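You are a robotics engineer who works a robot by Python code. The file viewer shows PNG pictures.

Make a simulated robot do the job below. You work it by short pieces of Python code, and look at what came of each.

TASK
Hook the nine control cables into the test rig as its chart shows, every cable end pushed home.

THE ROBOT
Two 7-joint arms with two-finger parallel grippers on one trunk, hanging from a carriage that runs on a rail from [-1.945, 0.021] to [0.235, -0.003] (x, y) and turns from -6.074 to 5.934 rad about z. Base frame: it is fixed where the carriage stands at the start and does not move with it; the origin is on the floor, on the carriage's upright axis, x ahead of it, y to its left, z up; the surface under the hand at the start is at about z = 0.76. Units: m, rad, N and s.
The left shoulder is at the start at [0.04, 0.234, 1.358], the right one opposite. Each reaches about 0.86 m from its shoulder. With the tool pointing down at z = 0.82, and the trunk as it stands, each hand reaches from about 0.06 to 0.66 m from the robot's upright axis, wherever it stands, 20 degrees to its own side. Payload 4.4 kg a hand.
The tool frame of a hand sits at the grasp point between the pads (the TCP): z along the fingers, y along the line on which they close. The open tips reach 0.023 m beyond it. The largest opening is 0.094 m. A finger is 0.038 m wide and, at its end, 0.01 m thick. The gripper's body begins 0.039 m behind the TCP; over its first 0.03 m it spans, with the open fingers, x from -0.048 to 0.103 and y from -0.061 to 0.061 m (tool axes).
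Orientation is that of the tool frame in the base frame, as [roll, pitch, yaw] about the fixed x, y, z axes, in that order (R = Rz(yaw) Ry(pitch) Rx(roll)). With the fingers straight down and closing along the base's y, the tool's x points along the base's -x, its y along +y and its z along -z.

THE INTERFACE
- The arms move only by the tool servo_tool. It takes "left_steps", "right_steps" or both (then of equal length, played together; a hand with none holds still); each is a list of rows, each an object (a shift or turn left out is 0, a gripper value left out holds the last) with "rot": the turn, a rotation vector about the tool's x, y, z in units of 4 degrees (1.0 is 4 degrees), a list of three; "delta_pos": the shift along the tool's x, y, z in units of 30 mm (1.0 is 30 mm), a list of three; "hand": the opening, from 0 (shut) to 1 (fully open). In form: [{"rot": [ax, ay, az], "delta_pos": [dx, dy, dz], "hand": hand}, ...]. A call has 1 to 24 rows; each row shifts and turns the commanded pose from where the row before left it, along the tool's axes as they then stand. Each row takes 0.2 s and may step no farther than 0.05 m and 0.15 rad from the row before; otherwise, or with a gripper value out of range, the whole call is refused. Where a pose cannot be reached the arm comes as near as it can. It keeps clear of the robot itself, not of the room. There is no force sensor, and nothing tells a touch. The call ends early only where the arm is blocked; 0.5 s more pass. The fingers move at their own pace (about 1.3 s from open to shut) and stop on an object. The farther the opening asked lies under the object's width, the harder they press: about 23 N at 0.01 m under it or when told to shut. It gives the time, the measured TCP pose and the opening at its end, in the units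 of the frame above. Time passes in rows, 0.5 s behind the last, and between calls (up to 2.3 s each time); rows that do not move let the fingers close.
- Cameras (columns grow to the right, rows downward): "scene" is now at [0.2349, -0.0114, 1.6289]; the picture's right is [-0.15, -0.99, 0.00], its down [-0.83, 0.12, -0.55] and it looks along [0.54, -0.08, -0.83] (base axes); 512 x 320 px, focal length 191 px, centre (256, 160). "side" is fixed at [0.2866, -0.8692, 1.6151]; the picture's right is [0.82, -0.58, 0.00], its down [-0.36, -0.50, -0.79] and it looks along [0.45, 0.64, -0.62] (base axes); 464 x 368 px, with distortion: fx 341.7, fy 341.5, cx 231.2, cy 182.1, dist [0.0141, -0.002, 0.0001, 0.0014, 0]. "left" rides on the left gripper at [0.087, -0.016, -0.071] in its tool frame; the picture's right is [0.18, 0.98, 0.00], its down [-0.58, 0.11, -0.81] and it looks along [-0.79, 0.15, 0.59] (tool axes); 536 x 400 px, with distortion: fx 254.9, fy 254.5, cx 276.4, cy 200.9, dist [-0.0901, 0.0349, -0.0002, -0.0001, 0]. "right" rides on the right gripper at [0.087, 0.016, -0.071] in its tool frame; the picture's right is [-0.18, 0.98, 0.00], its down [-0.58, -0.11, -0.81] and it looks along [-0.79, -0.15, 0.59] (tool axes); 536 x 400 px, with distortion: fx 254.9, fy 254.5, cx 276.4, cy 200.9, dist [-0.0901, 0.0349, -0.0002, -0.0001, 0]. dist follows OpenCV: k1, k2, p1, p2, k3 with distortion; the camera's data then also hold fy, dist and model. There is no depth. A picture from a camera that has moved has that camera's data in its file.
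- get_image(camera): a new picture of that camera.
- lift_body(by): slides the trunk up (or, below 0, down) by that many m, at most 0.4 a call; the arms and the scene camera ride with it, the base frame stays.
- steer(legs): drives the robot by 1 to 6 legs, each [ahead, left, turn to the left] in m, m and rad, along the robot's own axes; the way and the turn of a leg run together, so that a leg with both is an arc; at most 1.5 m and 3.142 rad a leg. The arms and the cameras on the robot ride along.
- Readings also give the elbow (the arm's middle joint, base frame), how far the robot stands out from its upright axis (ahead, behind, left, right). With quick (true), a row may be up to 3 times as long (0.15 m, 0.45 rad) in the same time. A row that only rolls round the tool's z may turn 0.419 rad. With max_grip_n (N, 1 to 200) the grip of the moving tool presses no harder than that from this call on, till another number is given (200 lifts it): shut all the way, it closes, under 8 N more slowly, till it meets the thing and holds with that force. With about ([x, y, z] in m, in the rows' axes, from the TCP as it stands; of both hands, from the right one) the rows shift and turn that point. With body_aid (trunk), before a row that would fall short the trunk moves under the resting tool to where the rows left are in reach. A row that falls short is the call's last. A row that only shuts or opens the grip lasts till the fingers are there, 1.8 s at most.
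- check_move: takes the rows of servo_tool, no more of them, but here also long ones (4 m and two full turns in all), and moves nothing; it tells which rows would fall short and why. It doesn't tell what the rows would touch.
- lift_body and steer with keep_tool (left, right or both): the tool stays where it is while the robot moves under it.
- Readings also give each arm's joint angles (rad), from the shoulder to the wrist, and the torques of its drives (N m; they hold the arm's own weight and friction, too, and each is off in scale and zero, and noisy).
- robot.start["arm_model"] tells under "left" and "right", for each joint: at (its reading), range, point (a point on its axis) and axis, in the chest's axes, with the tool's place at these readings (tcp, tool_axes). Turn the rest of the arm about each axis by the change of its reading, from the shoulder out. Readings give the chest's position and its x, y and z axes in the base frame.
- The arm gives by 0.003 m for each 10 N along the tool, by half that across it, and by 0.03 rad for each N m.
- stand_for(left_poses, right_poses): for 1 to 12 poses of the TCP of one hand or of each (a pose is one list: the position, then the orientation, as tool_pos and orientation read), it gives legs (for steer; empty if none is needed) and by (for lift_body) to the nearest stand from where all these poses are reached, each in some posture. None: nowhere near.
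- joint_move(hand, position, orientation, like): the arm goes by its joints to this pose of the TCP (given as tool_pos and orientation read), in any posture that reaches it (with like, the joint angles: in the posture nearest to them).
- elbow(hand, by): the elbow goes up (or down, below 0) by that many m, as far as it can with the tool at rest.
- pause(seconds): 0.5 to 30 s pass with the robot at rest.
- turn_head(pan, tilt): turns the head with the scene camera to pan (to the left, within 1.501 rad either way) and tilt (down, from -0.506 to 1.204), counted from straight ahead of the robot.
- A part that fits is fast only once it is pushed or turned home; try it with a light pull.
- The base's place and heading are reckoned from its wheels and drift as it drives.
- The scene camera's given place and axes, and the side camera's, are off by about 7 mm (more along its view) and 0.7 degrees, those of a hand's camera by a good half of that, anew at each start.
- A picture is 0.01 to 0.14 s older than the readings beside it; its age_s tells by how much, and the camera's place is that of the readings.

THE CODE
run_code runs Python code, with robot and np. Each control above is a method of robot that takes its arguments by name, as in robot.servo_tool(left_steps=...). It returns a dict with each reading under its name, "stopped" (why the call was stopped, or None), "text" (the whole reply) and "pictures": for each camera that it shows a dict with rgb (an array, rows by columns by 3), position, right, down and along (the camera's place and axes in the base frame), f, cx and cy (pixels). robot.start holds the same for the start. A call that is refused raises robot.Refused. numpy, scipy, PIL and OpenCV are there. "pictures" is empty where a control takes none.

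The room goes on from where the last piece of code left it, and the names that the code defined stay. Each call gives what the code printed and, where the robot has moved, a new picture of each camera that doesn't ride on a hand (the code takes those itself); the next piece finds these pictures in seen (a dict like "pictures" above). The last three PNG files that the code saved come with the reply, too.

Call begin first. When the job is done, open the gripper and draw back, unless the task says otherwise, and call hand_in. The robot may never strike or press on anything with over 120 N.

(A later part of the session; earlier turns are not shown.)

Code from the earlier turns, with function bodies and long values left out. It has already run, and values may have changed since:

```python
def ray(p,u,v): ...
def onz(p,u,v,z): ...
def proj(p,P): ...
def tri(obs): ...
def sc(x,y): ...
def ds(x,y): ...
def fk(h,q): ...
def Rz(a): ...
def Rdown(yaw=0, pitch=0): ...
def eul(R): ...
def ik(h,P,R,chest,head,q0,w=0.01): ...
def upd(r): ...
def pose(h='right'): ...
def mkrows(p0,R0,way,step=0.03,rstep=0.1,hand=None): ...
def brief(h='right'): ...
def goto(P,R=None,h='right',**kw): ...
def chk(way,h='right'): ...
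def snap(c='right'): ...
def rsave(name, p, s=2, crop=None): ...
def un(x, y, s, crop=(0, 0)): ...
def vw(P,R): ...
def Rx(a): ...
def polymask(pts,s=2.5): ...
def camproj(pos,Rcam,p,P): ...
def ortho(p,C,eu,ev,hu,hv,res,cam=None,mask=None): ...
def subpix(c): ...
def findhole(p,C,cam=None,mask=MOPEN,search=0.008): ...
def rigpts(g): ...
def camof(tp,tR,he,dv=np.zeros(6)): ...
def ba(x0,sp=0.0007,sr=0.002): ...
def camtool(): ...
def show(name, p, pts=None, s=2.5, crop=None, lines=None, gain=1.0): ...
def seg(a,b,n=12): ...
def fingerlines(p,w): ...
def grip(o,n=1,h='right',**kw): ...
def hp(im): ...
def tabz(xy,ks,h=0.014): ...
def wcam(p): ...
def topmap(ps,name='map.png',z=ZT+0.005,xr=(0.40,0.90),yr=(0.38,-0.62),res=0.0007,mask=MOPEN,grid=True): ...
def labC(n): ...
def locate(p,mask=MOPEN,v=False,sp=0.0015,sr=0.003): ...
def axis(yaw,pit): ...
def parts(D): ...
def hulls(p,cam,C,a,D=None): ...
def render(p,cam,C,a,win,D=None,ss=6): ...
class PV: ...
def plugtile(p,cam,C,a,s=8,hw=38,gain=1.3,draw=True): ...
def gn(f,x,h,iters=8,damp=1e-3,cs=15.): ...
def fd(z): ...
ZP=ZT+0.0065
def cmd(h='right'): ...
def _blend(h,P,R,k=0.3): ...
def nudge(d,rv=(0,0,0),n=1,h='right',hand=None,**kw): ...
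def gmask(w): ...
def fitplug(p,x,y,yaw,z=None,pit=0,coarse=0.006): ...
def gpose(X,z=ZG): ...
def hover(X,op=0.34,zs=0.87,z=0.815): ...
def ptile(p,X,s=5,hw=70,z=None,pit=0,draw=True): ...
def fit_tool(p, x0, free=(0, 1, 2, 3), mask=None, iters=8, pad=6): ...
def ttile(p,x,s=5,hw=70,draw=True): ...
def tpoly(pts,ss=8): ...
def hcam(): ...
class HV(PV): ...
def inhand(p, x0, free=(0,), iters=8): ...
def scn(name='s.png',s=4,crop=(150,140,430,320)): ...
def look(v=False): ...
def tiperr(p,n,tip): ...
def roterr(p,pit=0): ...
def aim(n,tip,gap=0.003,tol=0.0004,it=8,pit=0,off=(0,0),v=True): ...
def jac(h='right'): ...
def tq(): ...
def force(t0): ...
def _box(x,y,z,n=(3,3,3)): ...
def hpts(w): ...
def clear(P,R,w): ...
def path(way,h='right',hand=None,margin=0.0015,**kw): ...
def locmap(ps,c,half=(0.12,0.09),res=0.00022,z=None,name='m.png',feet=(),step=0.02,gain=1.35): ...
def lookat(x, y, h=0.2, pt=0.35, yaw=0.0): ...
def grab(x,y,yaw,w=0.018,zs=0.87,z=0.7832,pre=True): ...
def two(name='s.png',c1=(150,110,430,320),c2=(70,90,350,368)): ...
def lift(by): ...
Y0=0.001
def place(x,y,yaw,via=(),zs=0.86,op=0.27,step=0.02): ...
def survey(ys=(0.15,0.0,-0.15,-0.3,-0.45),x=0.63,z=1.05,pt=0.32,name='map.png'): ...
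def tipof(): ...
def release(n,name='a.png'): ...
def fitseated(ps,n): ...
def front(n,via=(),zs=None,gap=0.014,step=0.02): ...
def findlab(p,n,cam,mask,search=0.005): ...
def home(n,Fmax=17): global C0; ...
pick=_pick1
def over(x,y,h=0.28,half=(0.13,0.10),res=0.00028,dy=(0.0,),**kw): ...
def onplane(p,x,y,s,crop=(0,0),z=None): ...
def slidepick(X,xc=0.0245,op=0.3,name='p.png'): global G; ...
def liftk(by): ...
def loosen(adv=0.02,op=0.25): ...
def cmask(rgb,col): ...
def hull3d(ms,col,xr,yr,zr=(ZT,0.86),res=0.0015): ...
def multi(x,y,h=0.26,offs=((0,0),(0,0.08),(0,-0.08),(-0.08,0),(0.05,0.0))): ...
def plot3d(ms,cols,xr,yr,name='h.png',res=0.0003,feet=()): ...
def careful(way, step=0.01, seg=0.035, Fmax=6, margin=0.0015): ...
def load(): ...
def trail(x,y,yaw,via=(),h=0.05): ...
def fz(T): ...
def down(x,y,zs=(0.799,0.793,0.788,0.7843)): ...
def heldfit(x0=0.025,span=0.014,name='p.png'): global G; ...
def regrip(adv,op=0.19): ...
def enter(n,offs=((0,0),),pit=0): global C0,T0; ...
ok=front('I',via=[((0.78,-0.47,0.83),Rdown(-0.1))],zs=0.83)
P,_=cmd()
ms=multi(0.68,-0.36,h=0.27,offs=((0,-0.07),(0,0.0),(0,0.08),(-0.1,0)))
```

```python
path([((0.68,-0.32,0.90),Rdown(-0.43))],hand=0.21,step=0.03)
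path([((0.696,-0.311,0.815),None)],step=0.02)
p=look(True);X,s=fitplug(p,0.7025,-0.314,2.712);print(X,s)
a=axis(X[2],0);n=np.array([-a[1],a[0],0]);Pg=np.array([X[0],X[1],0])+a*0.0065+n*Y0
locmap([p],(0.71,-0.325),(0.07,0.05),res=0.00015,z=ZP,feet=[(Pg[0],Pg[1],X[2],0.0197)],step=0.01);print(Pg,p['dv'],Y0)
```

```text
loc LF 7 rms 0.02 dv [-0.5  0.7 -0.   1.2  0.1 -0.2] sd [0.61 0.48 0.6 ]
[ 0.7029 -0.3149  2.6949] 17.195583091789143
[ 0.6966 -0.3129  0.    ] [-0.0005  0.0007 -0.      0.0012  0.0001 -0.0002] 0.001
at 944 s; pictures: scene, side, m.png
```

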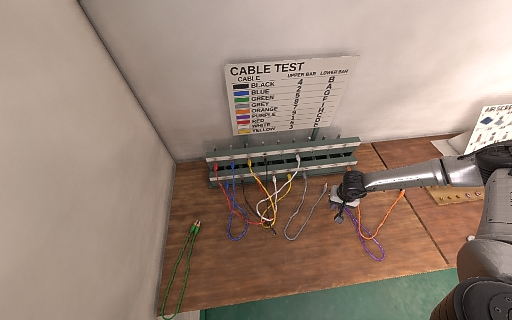

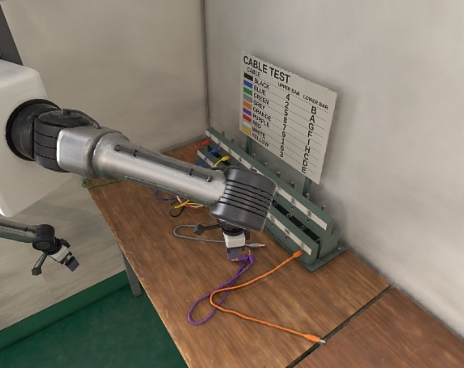

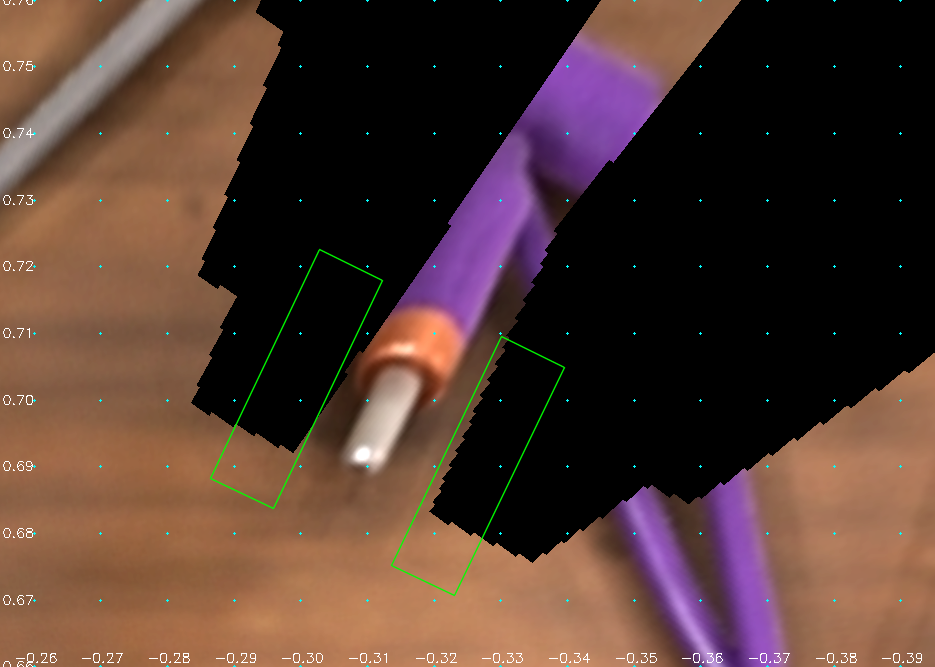

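```python
y0=X[2]-np.pi
path([((Pg[0]+0.0005,Pg[1]-0.0003,0.803),Rdown(y0))],step=0.012);down(Pg[0]+0.0005,Pg[1]-0.0003)
print(grip(0,2))
def bp(bx,by,yw,z): return (np.array([bx,by,z])-axis(yw,0)*0.0435,Rdown(yw))
way=[bp(0.733,-0.328,y0,0.792),bp(0.715,-0.315,y0-0.2,0.80)]+[bp(0.715-0.055*t,-0.315+0.025*t,y0-0.2+(-np.pi-y0+0.2)*t,0.80) for t in (0.2,0.4,0.6,0.8,1.0)]
print(chk(way)['text'][:300])
path(way,step=0.012,margin=-0.002);print(brief())
p=look();show('r.png',p,s=2,gain=1.3);two('s.png',(230,110,440,300),(130,160,350,368))
```

```text
0.0118
every row is in reach
t=955.1 right p=[ 0.7043 -0.2893  0.7992] e=[ 3.141 -0.005 -0.006] w=0.0118 q=[ 0.9   1.35 -1.75  1.89 -2.07  0.86  1.16] el=[ 0.581 -0.495  1.184] out=[0.421, 0.174, 0.414, 0.663] cz=1.2592 stop=None
at 955 s; pictures: scene, side, r.png, s.png
```

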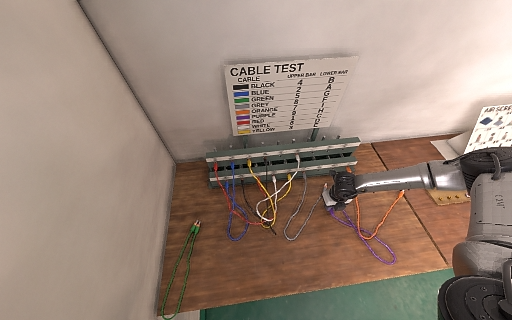

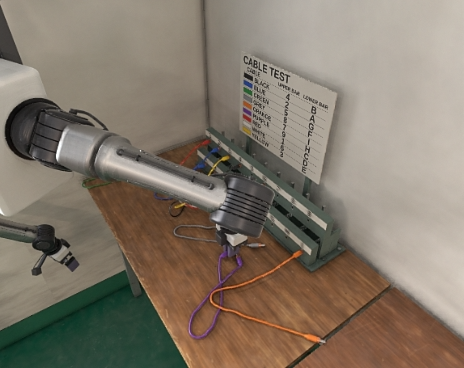

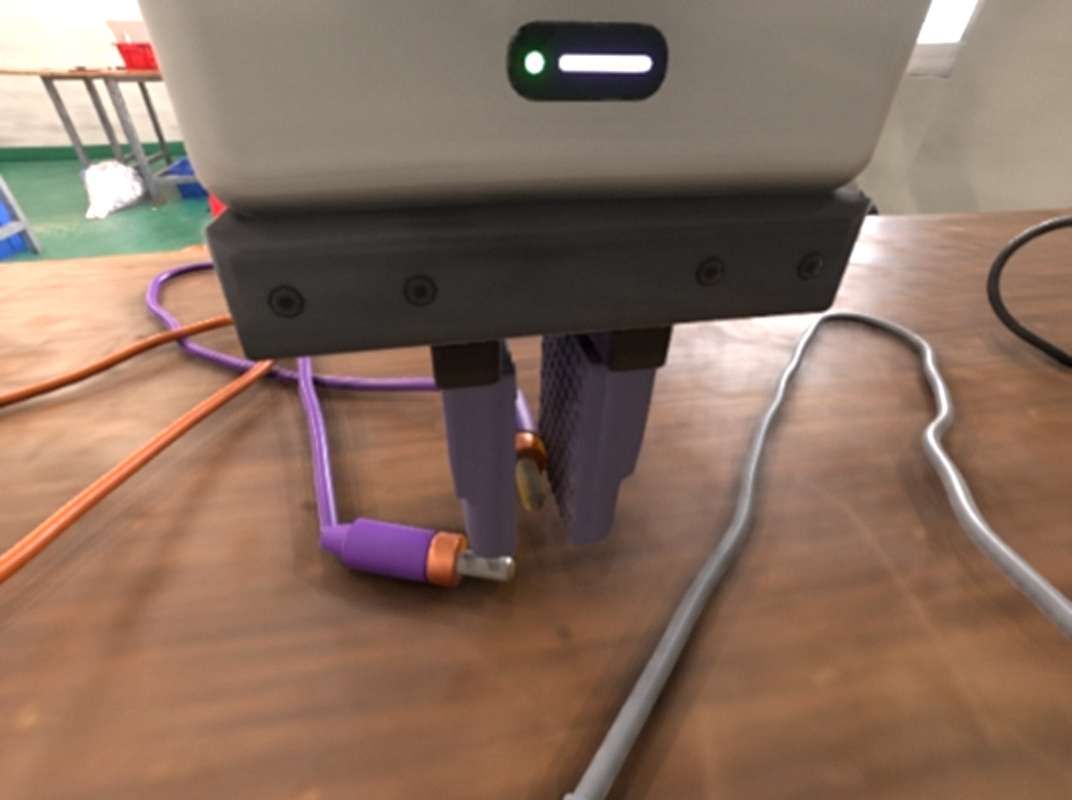

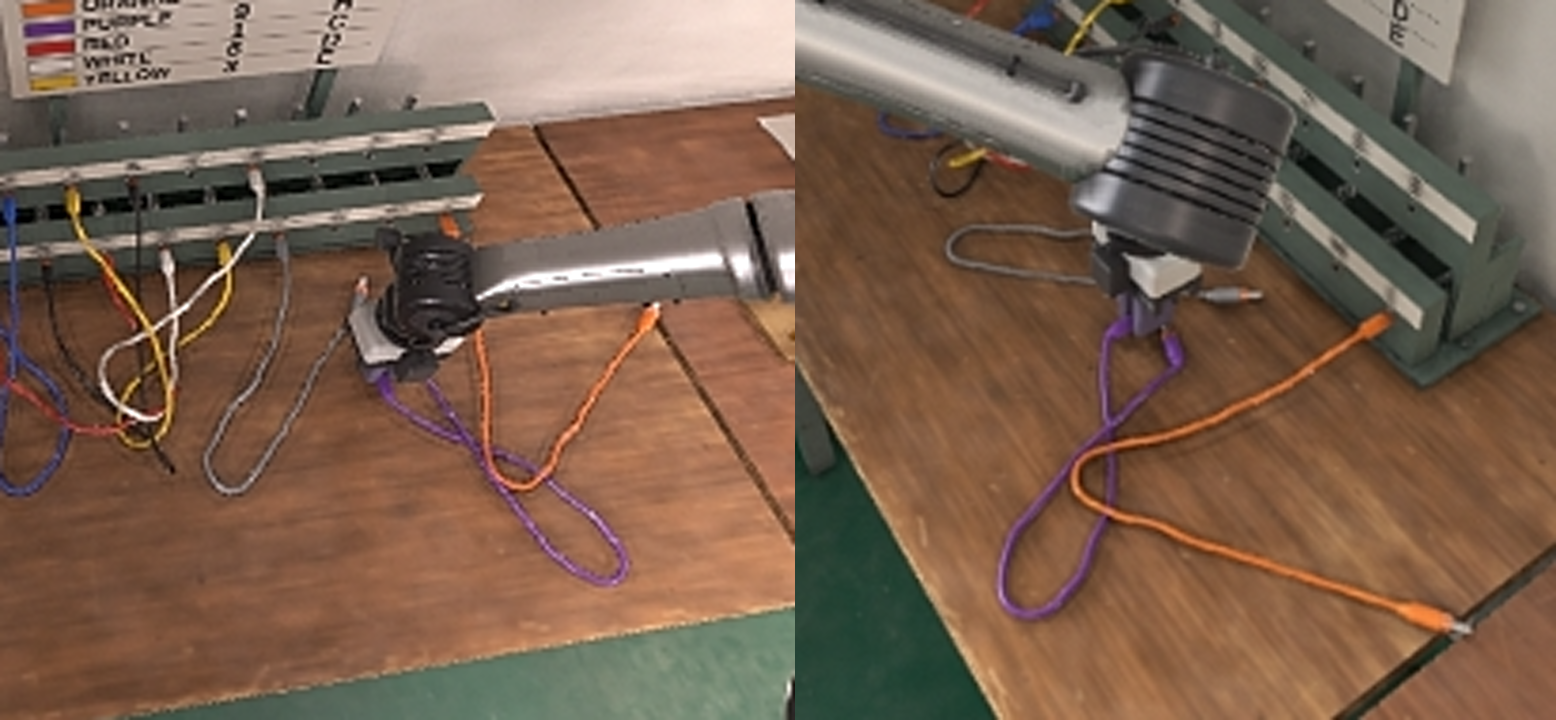

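```python
path([((0.675,-0.262,0.803),None)],step=0.01,margin=-0.002)
p=look();P=pose()[0]
locmap([p],(0.68,-0.28),(0.11,0.09),res=0.00022,z=ZP,feet=[(P[0],P[1],0,0.024)]);two('s.png',(230,110,440,300),(130,160,350,368))
```

```text
at 957 s; pictures: scene, side, m.png, s.png
```

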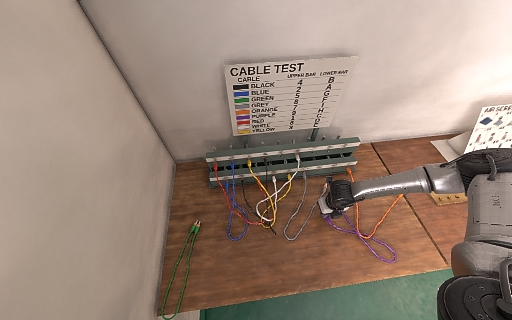

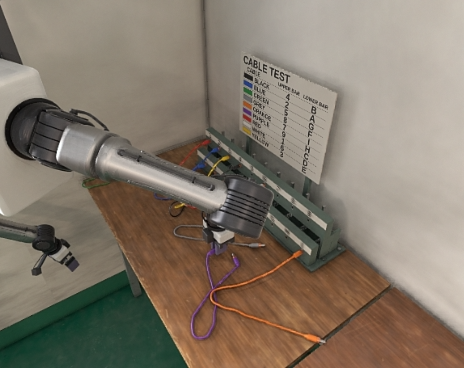

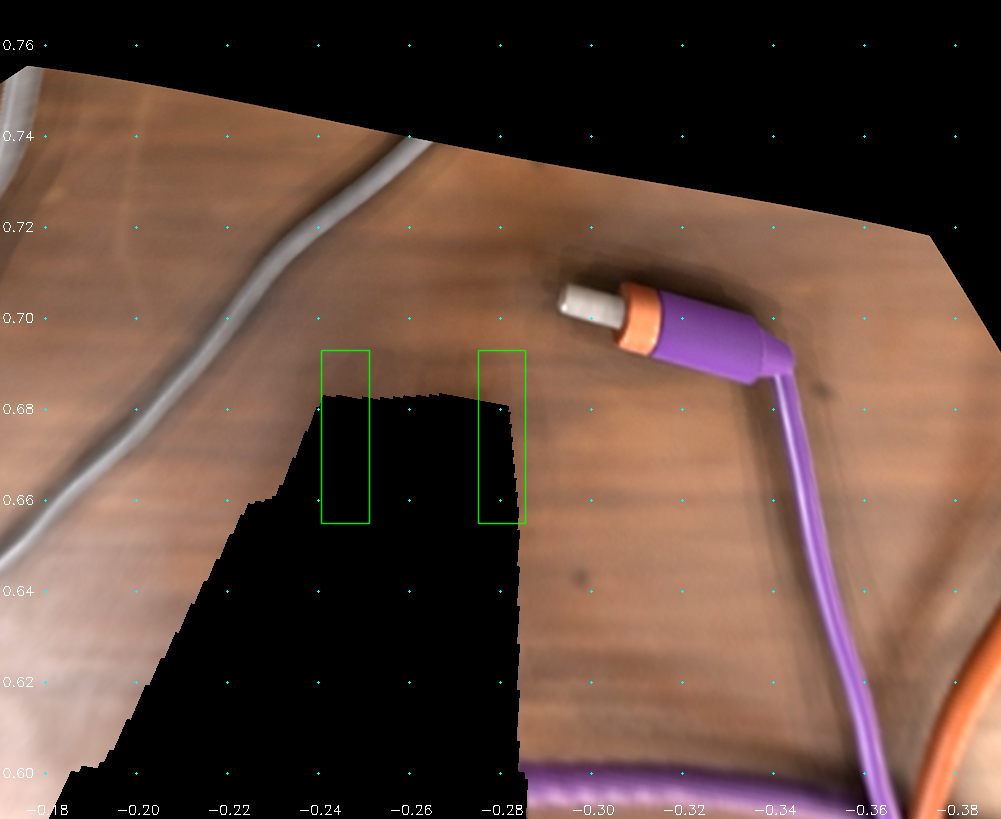

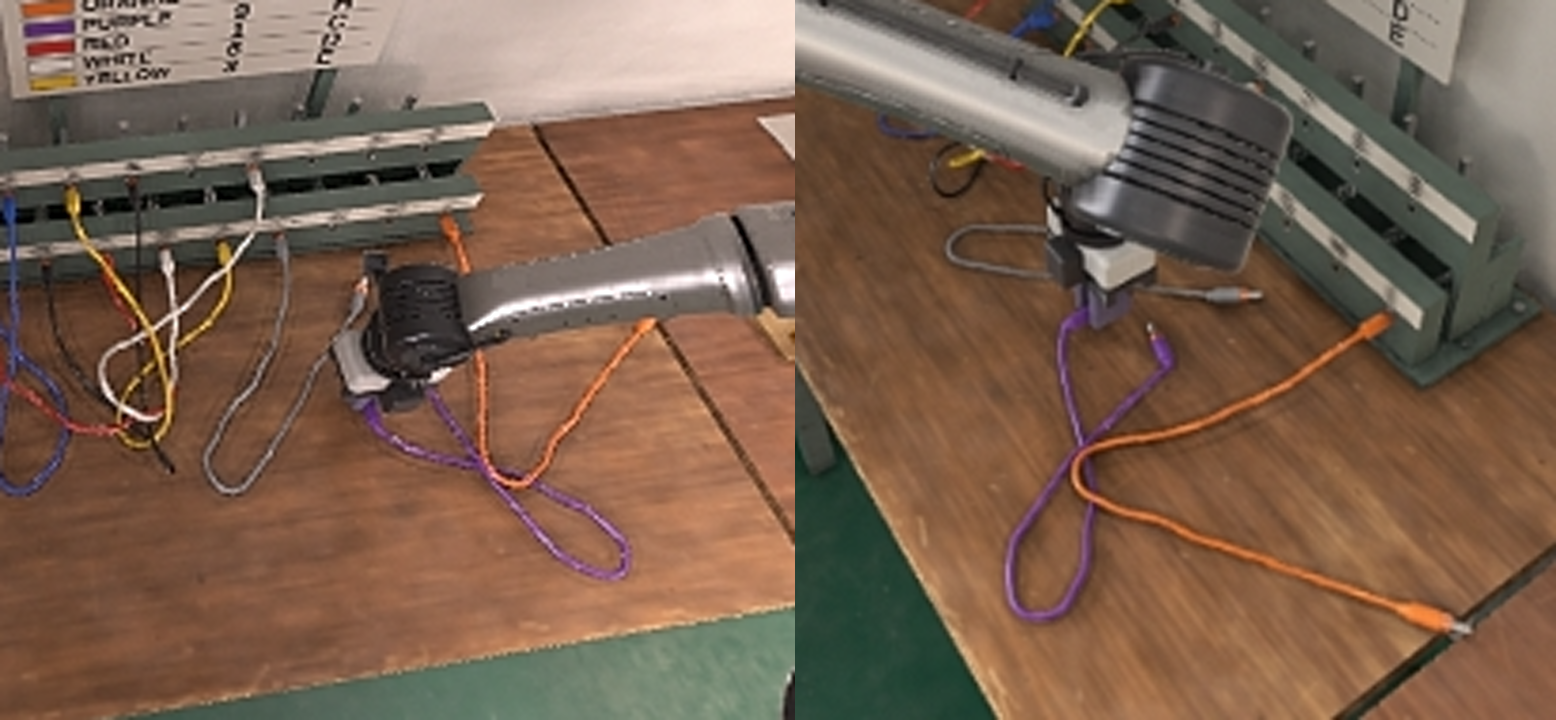

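```python
down(0.672,-0.258);grip(0.22,2);upd(robot.pause(seconds=0.7))
path([((0.672,-0.258,0.83),None)],step=0.012,margin=-0.002)
path([((0.64,-0.28,0.90),Rdown(-2.0)),((0.62,-0.28,0.90),Rdown(-1.0)),((0.62,-0.28,0.90),Rdown(0))],step=0.03)
m=over(0.66,-0.31,h=0.25,half=(0.12,0.09),res=0.00025);print(brief())
```

```text
t=971.5 right p=[ 0.6385 -0.3309  0.9086] e=[ 3.136 -0.304 -3.141] w=0.0939 q=[ 0.87  1.62 -1.54  2.1  -1.64  1.17 -2.27] el=[ 0.521 -0.541  1.254] out=[0.348, 0.174, 0.414, 0.677] cz=1.2592 stop=None
at 971 s; pictures: scene, side, m.png
```

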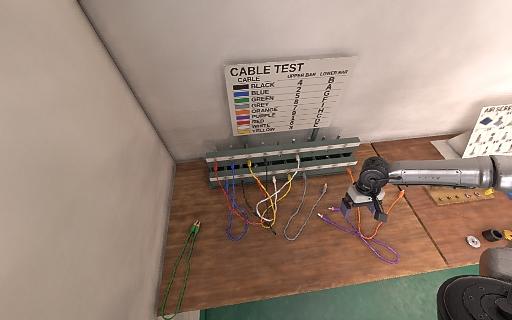

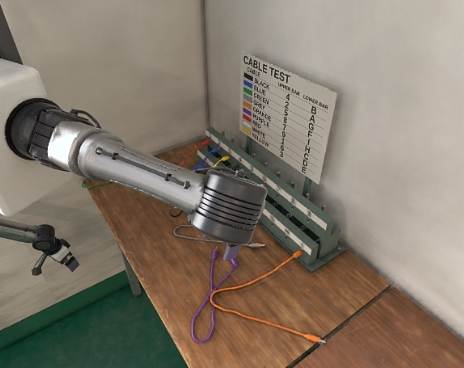

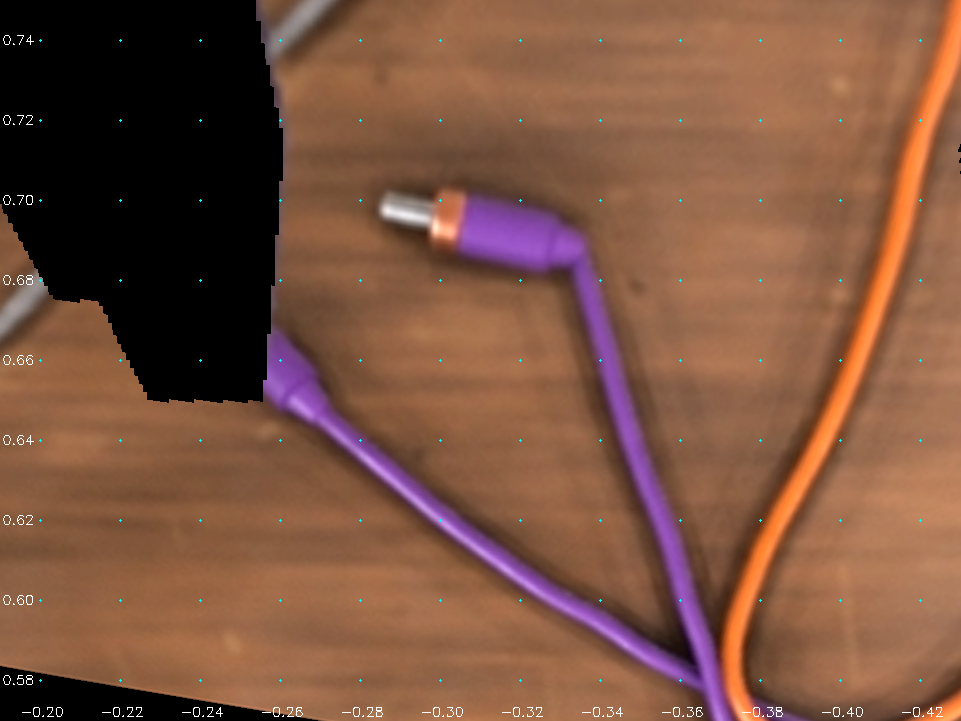

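```python
goto((0.63,-0.42,0.95),Rdown(-0.3,0.3),step=0.04)
m1=lookat(0.68,-0.60,0.27,pt=0.3,yaw=-0.7);print(brief())
locmap([m1],(0.69,-0.58),(0.15,0.12),res=0.0003,z=ZP);show('r.png',m1,s=2)
```

```text
t=974.1 right p=[ 0.66   -0.6098  0.9307] e=[-3.138 -0.303  2.441] w=0.0939 q=[ 0.96  1.83 -1.76  1.38 -1.04  1.13 -2.73] el=[ 0.456 -0.563  1.289] out=[0.284, 0.175, 0.414, 0.836] cz=1.2576 stop=None
at 974 s; pictures: scene, side, m.png, r.png
```

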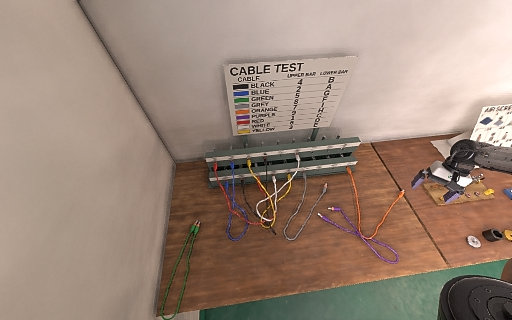

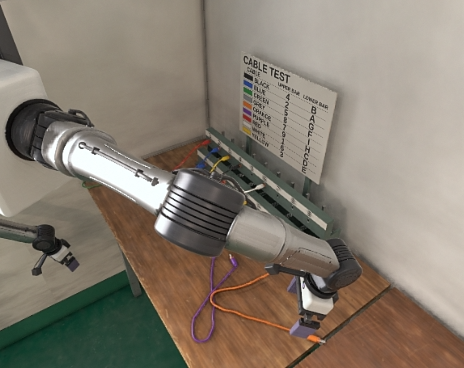

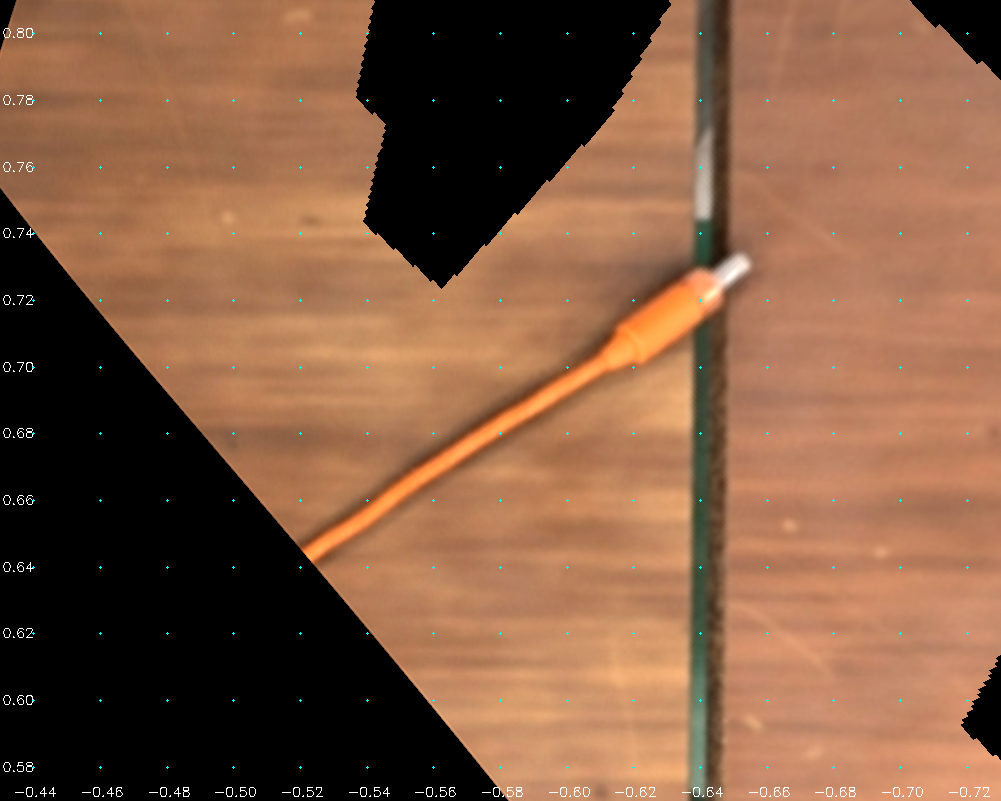

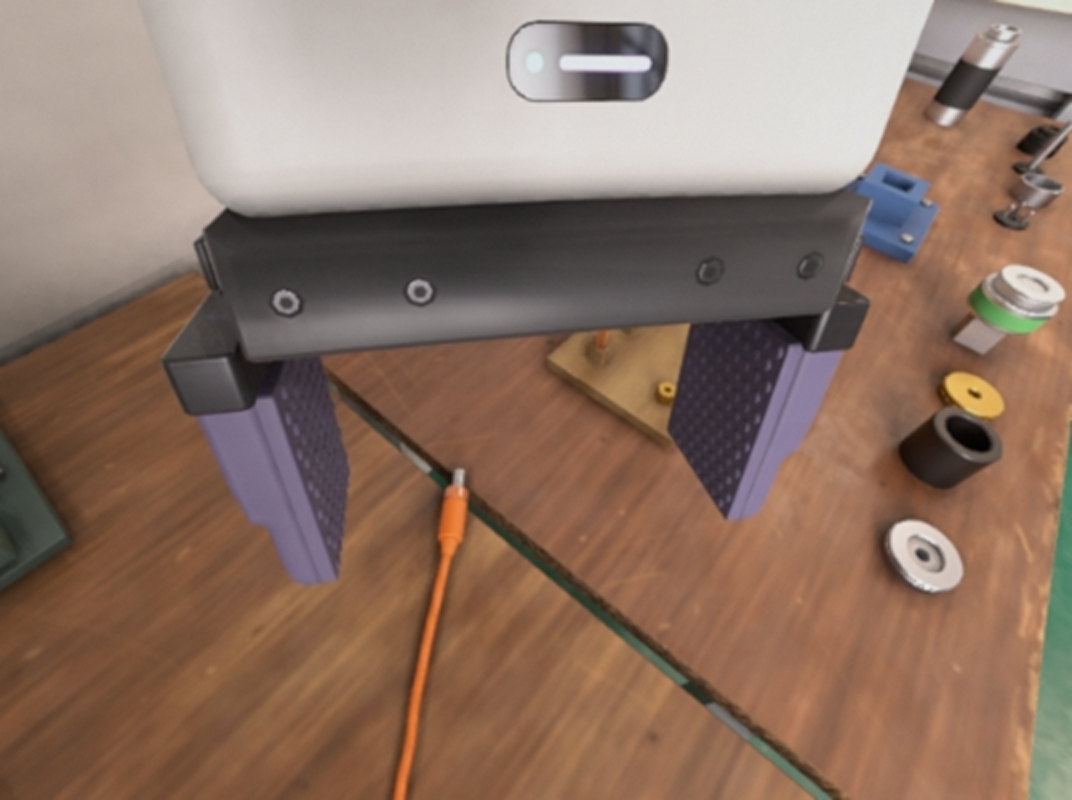

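```python
print(chk([((0.71,-0.62,0.87),Rdown(-0.97)),((0.71,-0.62,0.785),None)])['text'][:300])
path([((0.70,-0.61,0.89),Rdown(-0.97))],hand=0.32,step=0.02)
G=pick([0.7245,-0.643,-0.97],op=0.32,zs=0.87)
P,_=cmd()
careful([((P[0],P[1],0.85),None),((0.73,-0.60,0.97),Rdown(-0.6))],step=0.015,seg=0.05)
two('s.png',(280,110,490,300),(130,160,380,368));print(brief())
```

```text
every row is in reach
hover [ 0.7253 -0.6435 -0.9479] 10.0
pick [ 0.7251 -0.6415 -0.9469] open fit [ 25.37  -0.46 -15.37  -4.41   0.  ] 11.1 zr -16.0 n 0 w 0.0116 held x 26.28 7.8
loads [1.2, 1.0, 0.9, 1.0, 0.6]
t=985.3 right p=[ 0.7312 -0.6006  0.971 ] e=[3.141 0.004 2.539] w=0.0116 q=[ 0.99  1.85 -1.58  1.49 -1.34  1.02 -2.56] el=[ 0.45  -0.564  1.292] out=[0.283, 0.176, 0.416, 0.8] cz=1.2556 stop=None
at 985 s; pictures: scene, side, p.png, s.png
```

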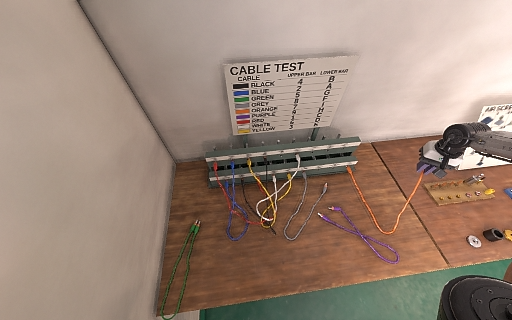

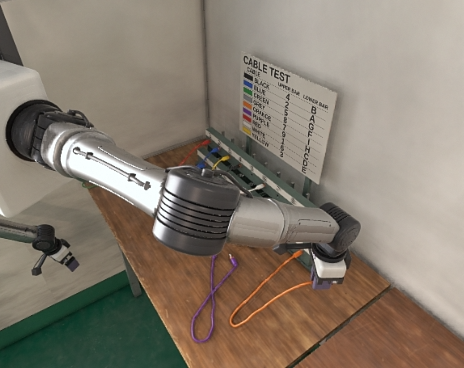

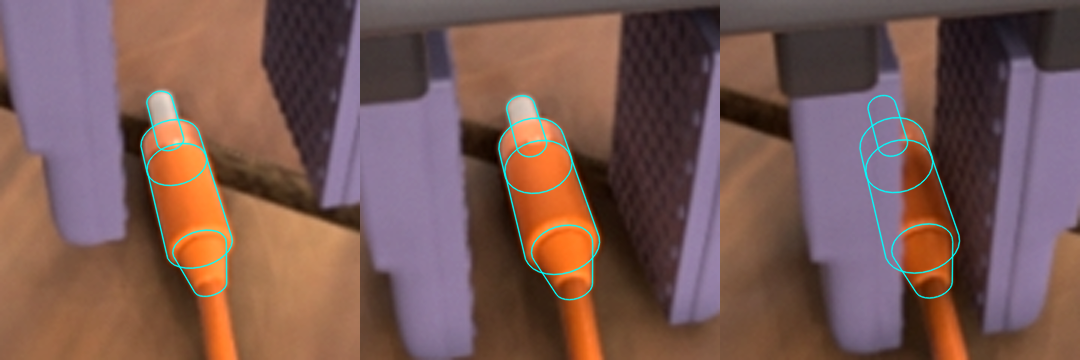

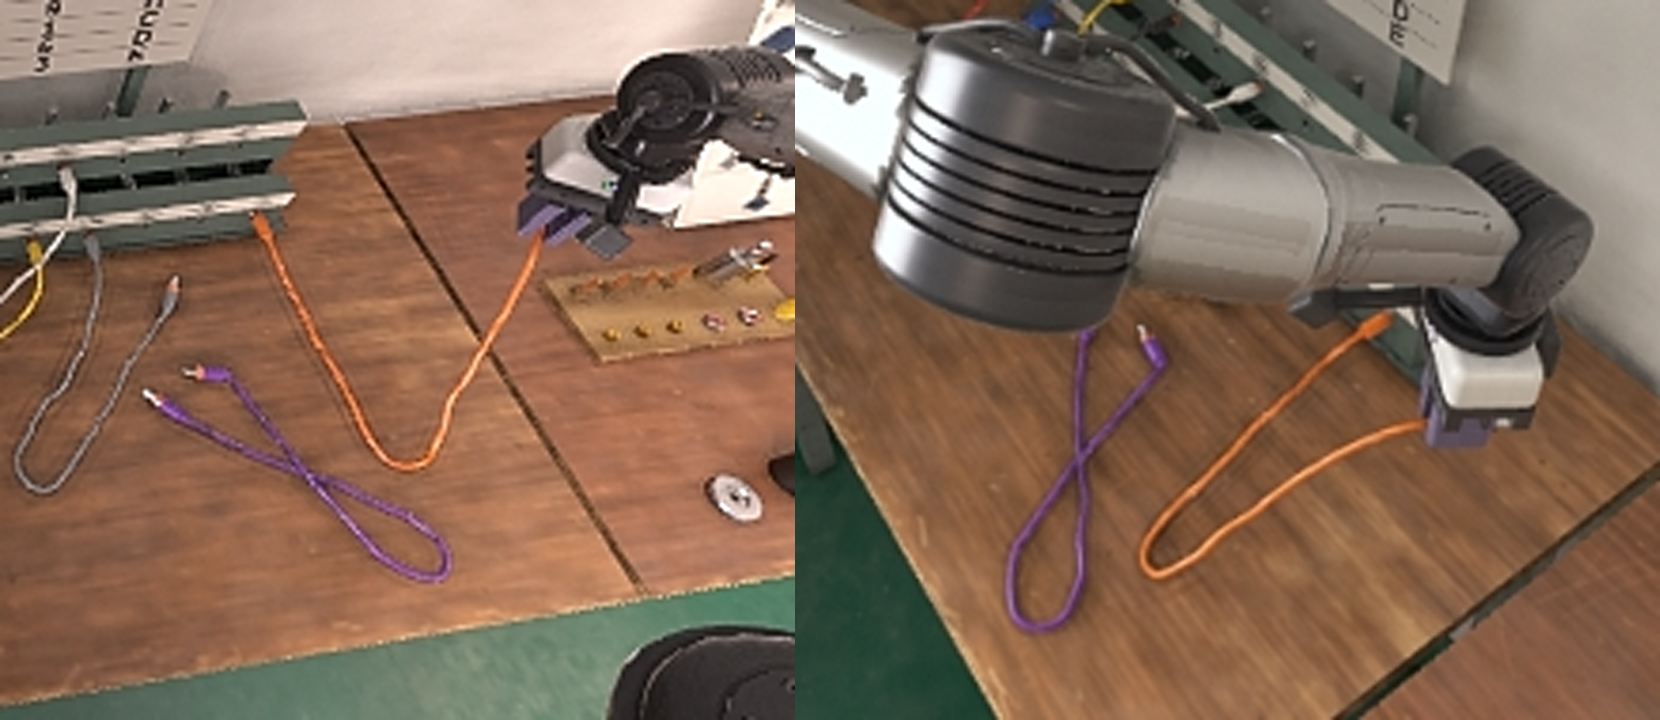

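```python
path([((0.775,-0.59,0.90),Rdown(-0.5)),((0.79,-0.58,0.83),Rdown(-0.4))],step=0.015)
down(0.79,-0.578);grip(0.24,2);upd(robot.pause(seconds=0.6))
path([((0.79,-0.578,0.87),None)],step=0.015,margin=-0.002)
path([((0.70,-0.42,0.92),Rdown(-0.2)),((0.64,-0.28,0.90),Rdown(0.4))],step=0.035,hand=0.32)
two('s.png',(280,110,490,300),(130,160,380,368))
G=pick([0.673,-0.245,0.75],op=0.32,zs=0.87)
```

```text
hover [ 0.6729 -0.2451  0.7647] 7.0
pick [ 0.6732 -0.2451  0.7642] open fit [ 23.6    0.43 -16.22   1.59   0.  ] 5.2 zr -16.03 n 2 w 0.012 held x 23.7 3.8
at 1003 s; pictures: scene, side, s.png, p.png
```

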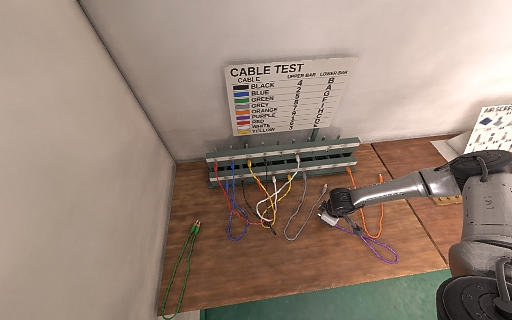

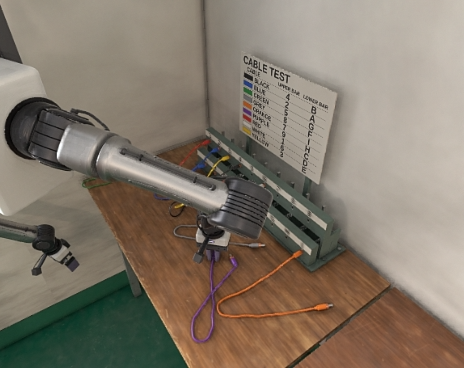

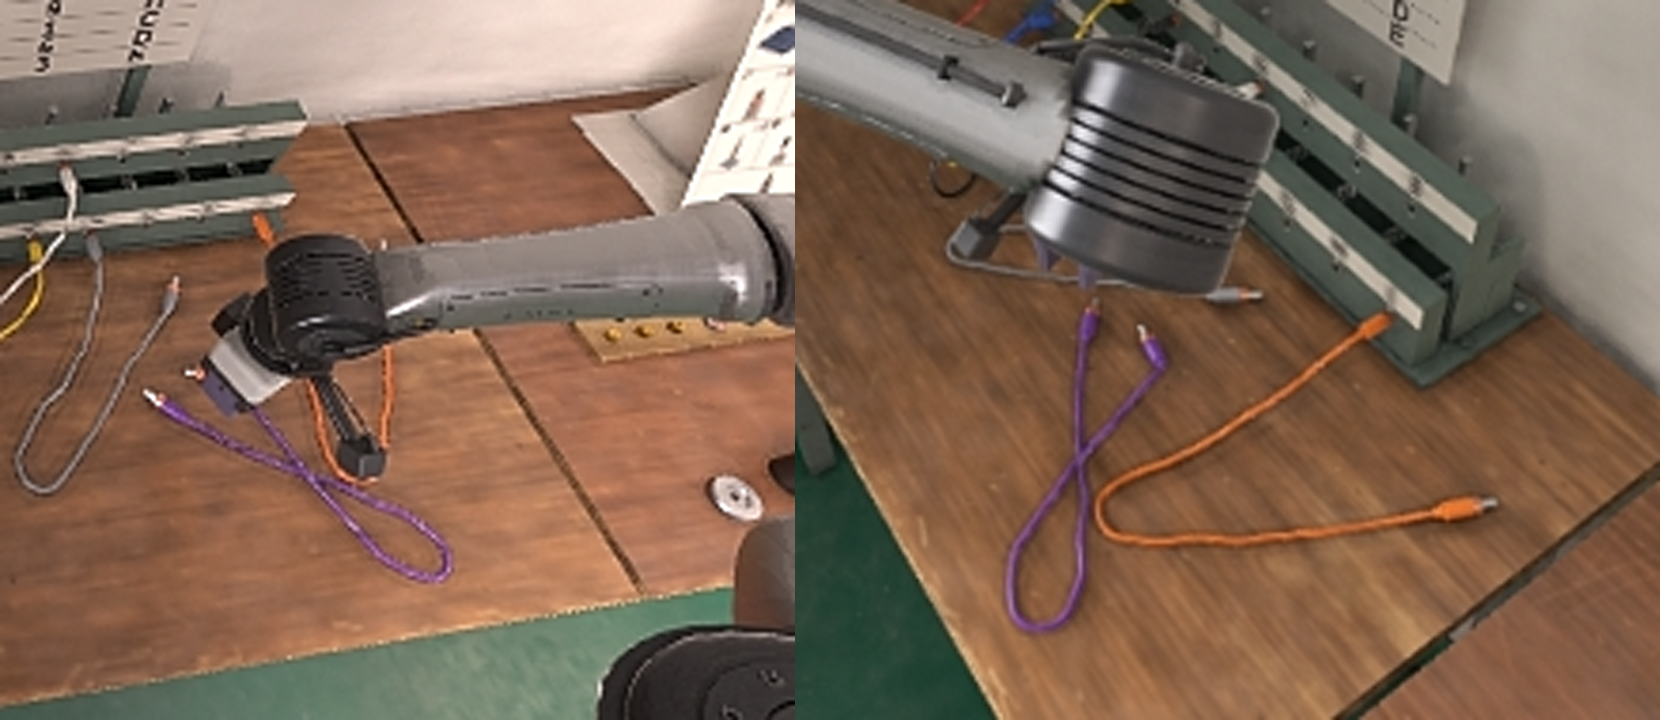

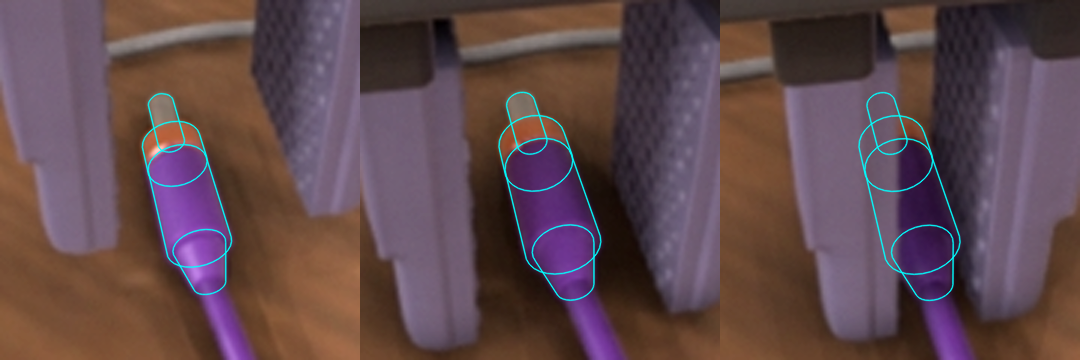

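```python
P,_=cmd()
path([((P[0],P[1],0.81),None),((0.69,-0.26,0.85),Rdown(0.5)),((0.75,-0.29,0.85),Rdown(0.2))],step=0.012,margin=-0.002)
two('s.png',(250,110,460,300),(130,160,380,368));show('r.png',look(),s=2)
```

```text
at 1006 s; pictures: scene, side, s.png, r.png
```

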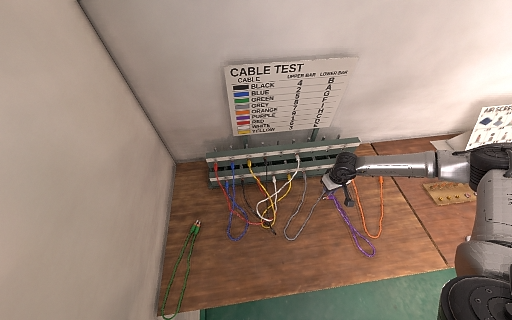

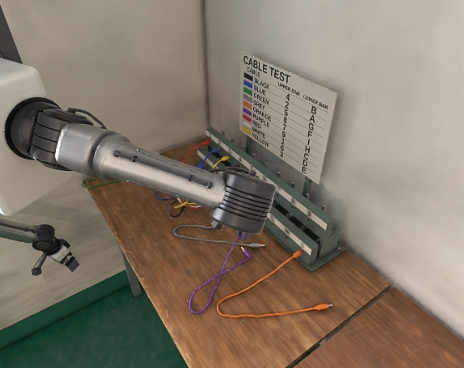

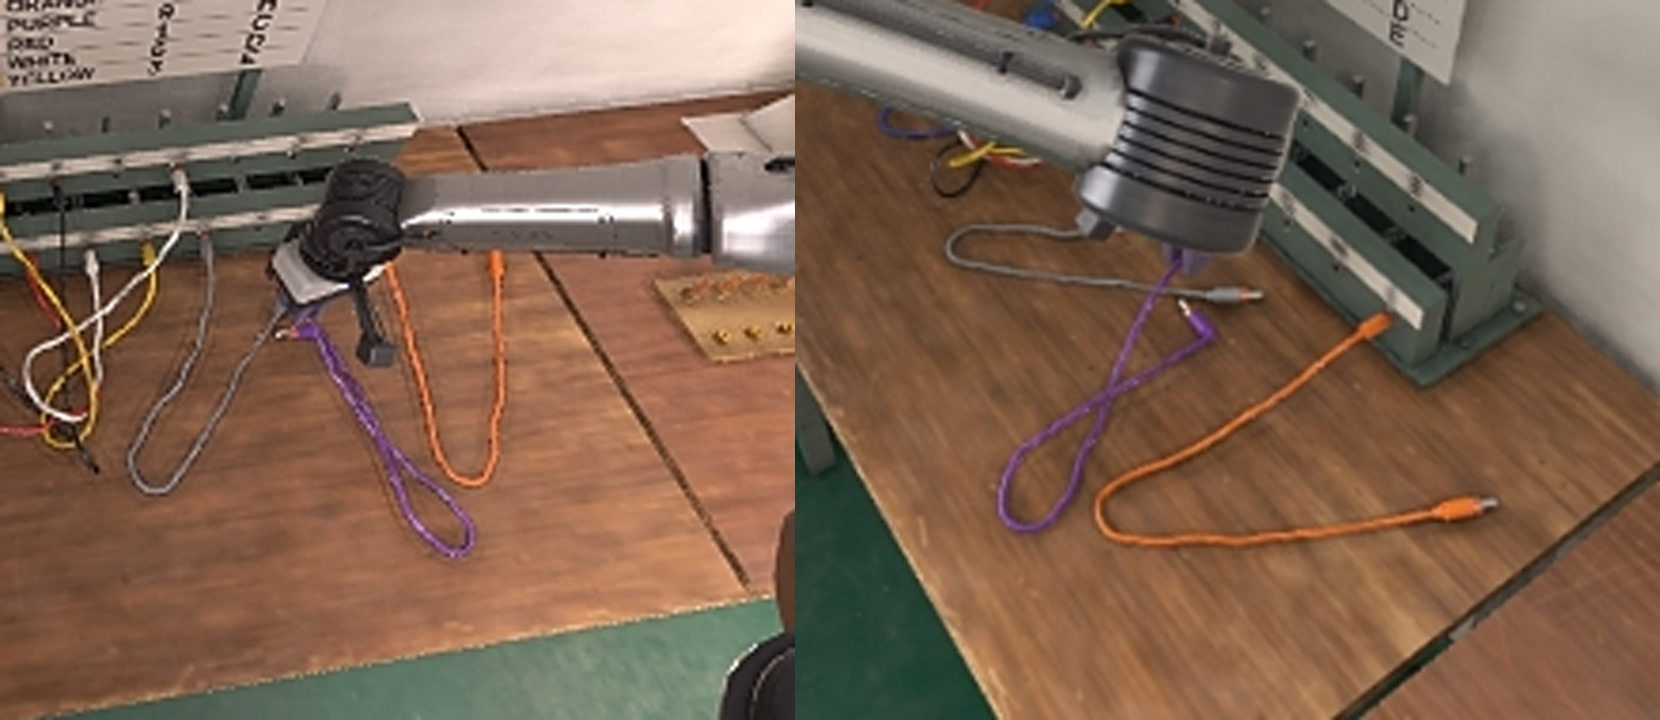

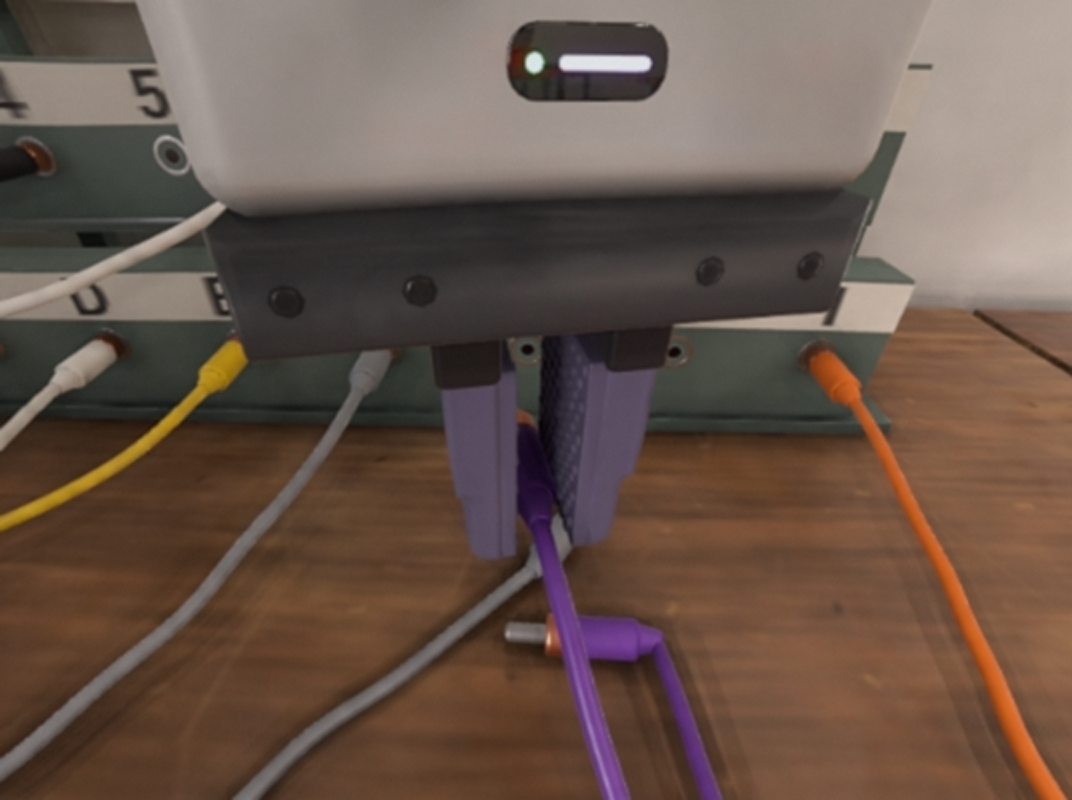

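```python
path([((0.72,-0.30,0.93),Rdown(0.1)),((0.68,-0.31,1.03),Rdown(0))],step=0.012)
two('s.png',(250,90,460,300),(130,130,380,368));print(brief())
lift(0.12)
two('s2.png',(250,90,460,300),(130,100,380,368))
```

```text
t=1010.0 right p=[ 0.6807 -0.3109  1.03  ] e=[ 3.139  0.001 -3.136] w=0.012 q=[ 1.12  1.75 -1.4   2.3  -1.7   1.31 -2.16] el=[ 0.481 -0.555  1.277] out=[0.344, 0.175, 0.415, 0.679] cz=1.2564 stop=None
t=1012.2 right p=[ 0.6799 -0.3115  1.1481] e=[ 3.139  0.001 -3.136] w=0.012 q=[ 1.2   1.74 -1.48  2.3  -1.71  1.32 -2.16] el=[ 0.481 -0.556  1.396] out=[0.343, 0.175, 0.414, 0.678] cz=1.3791 stop=None
at 1013 s; pictures: scene, side, s.png, s2.png
```

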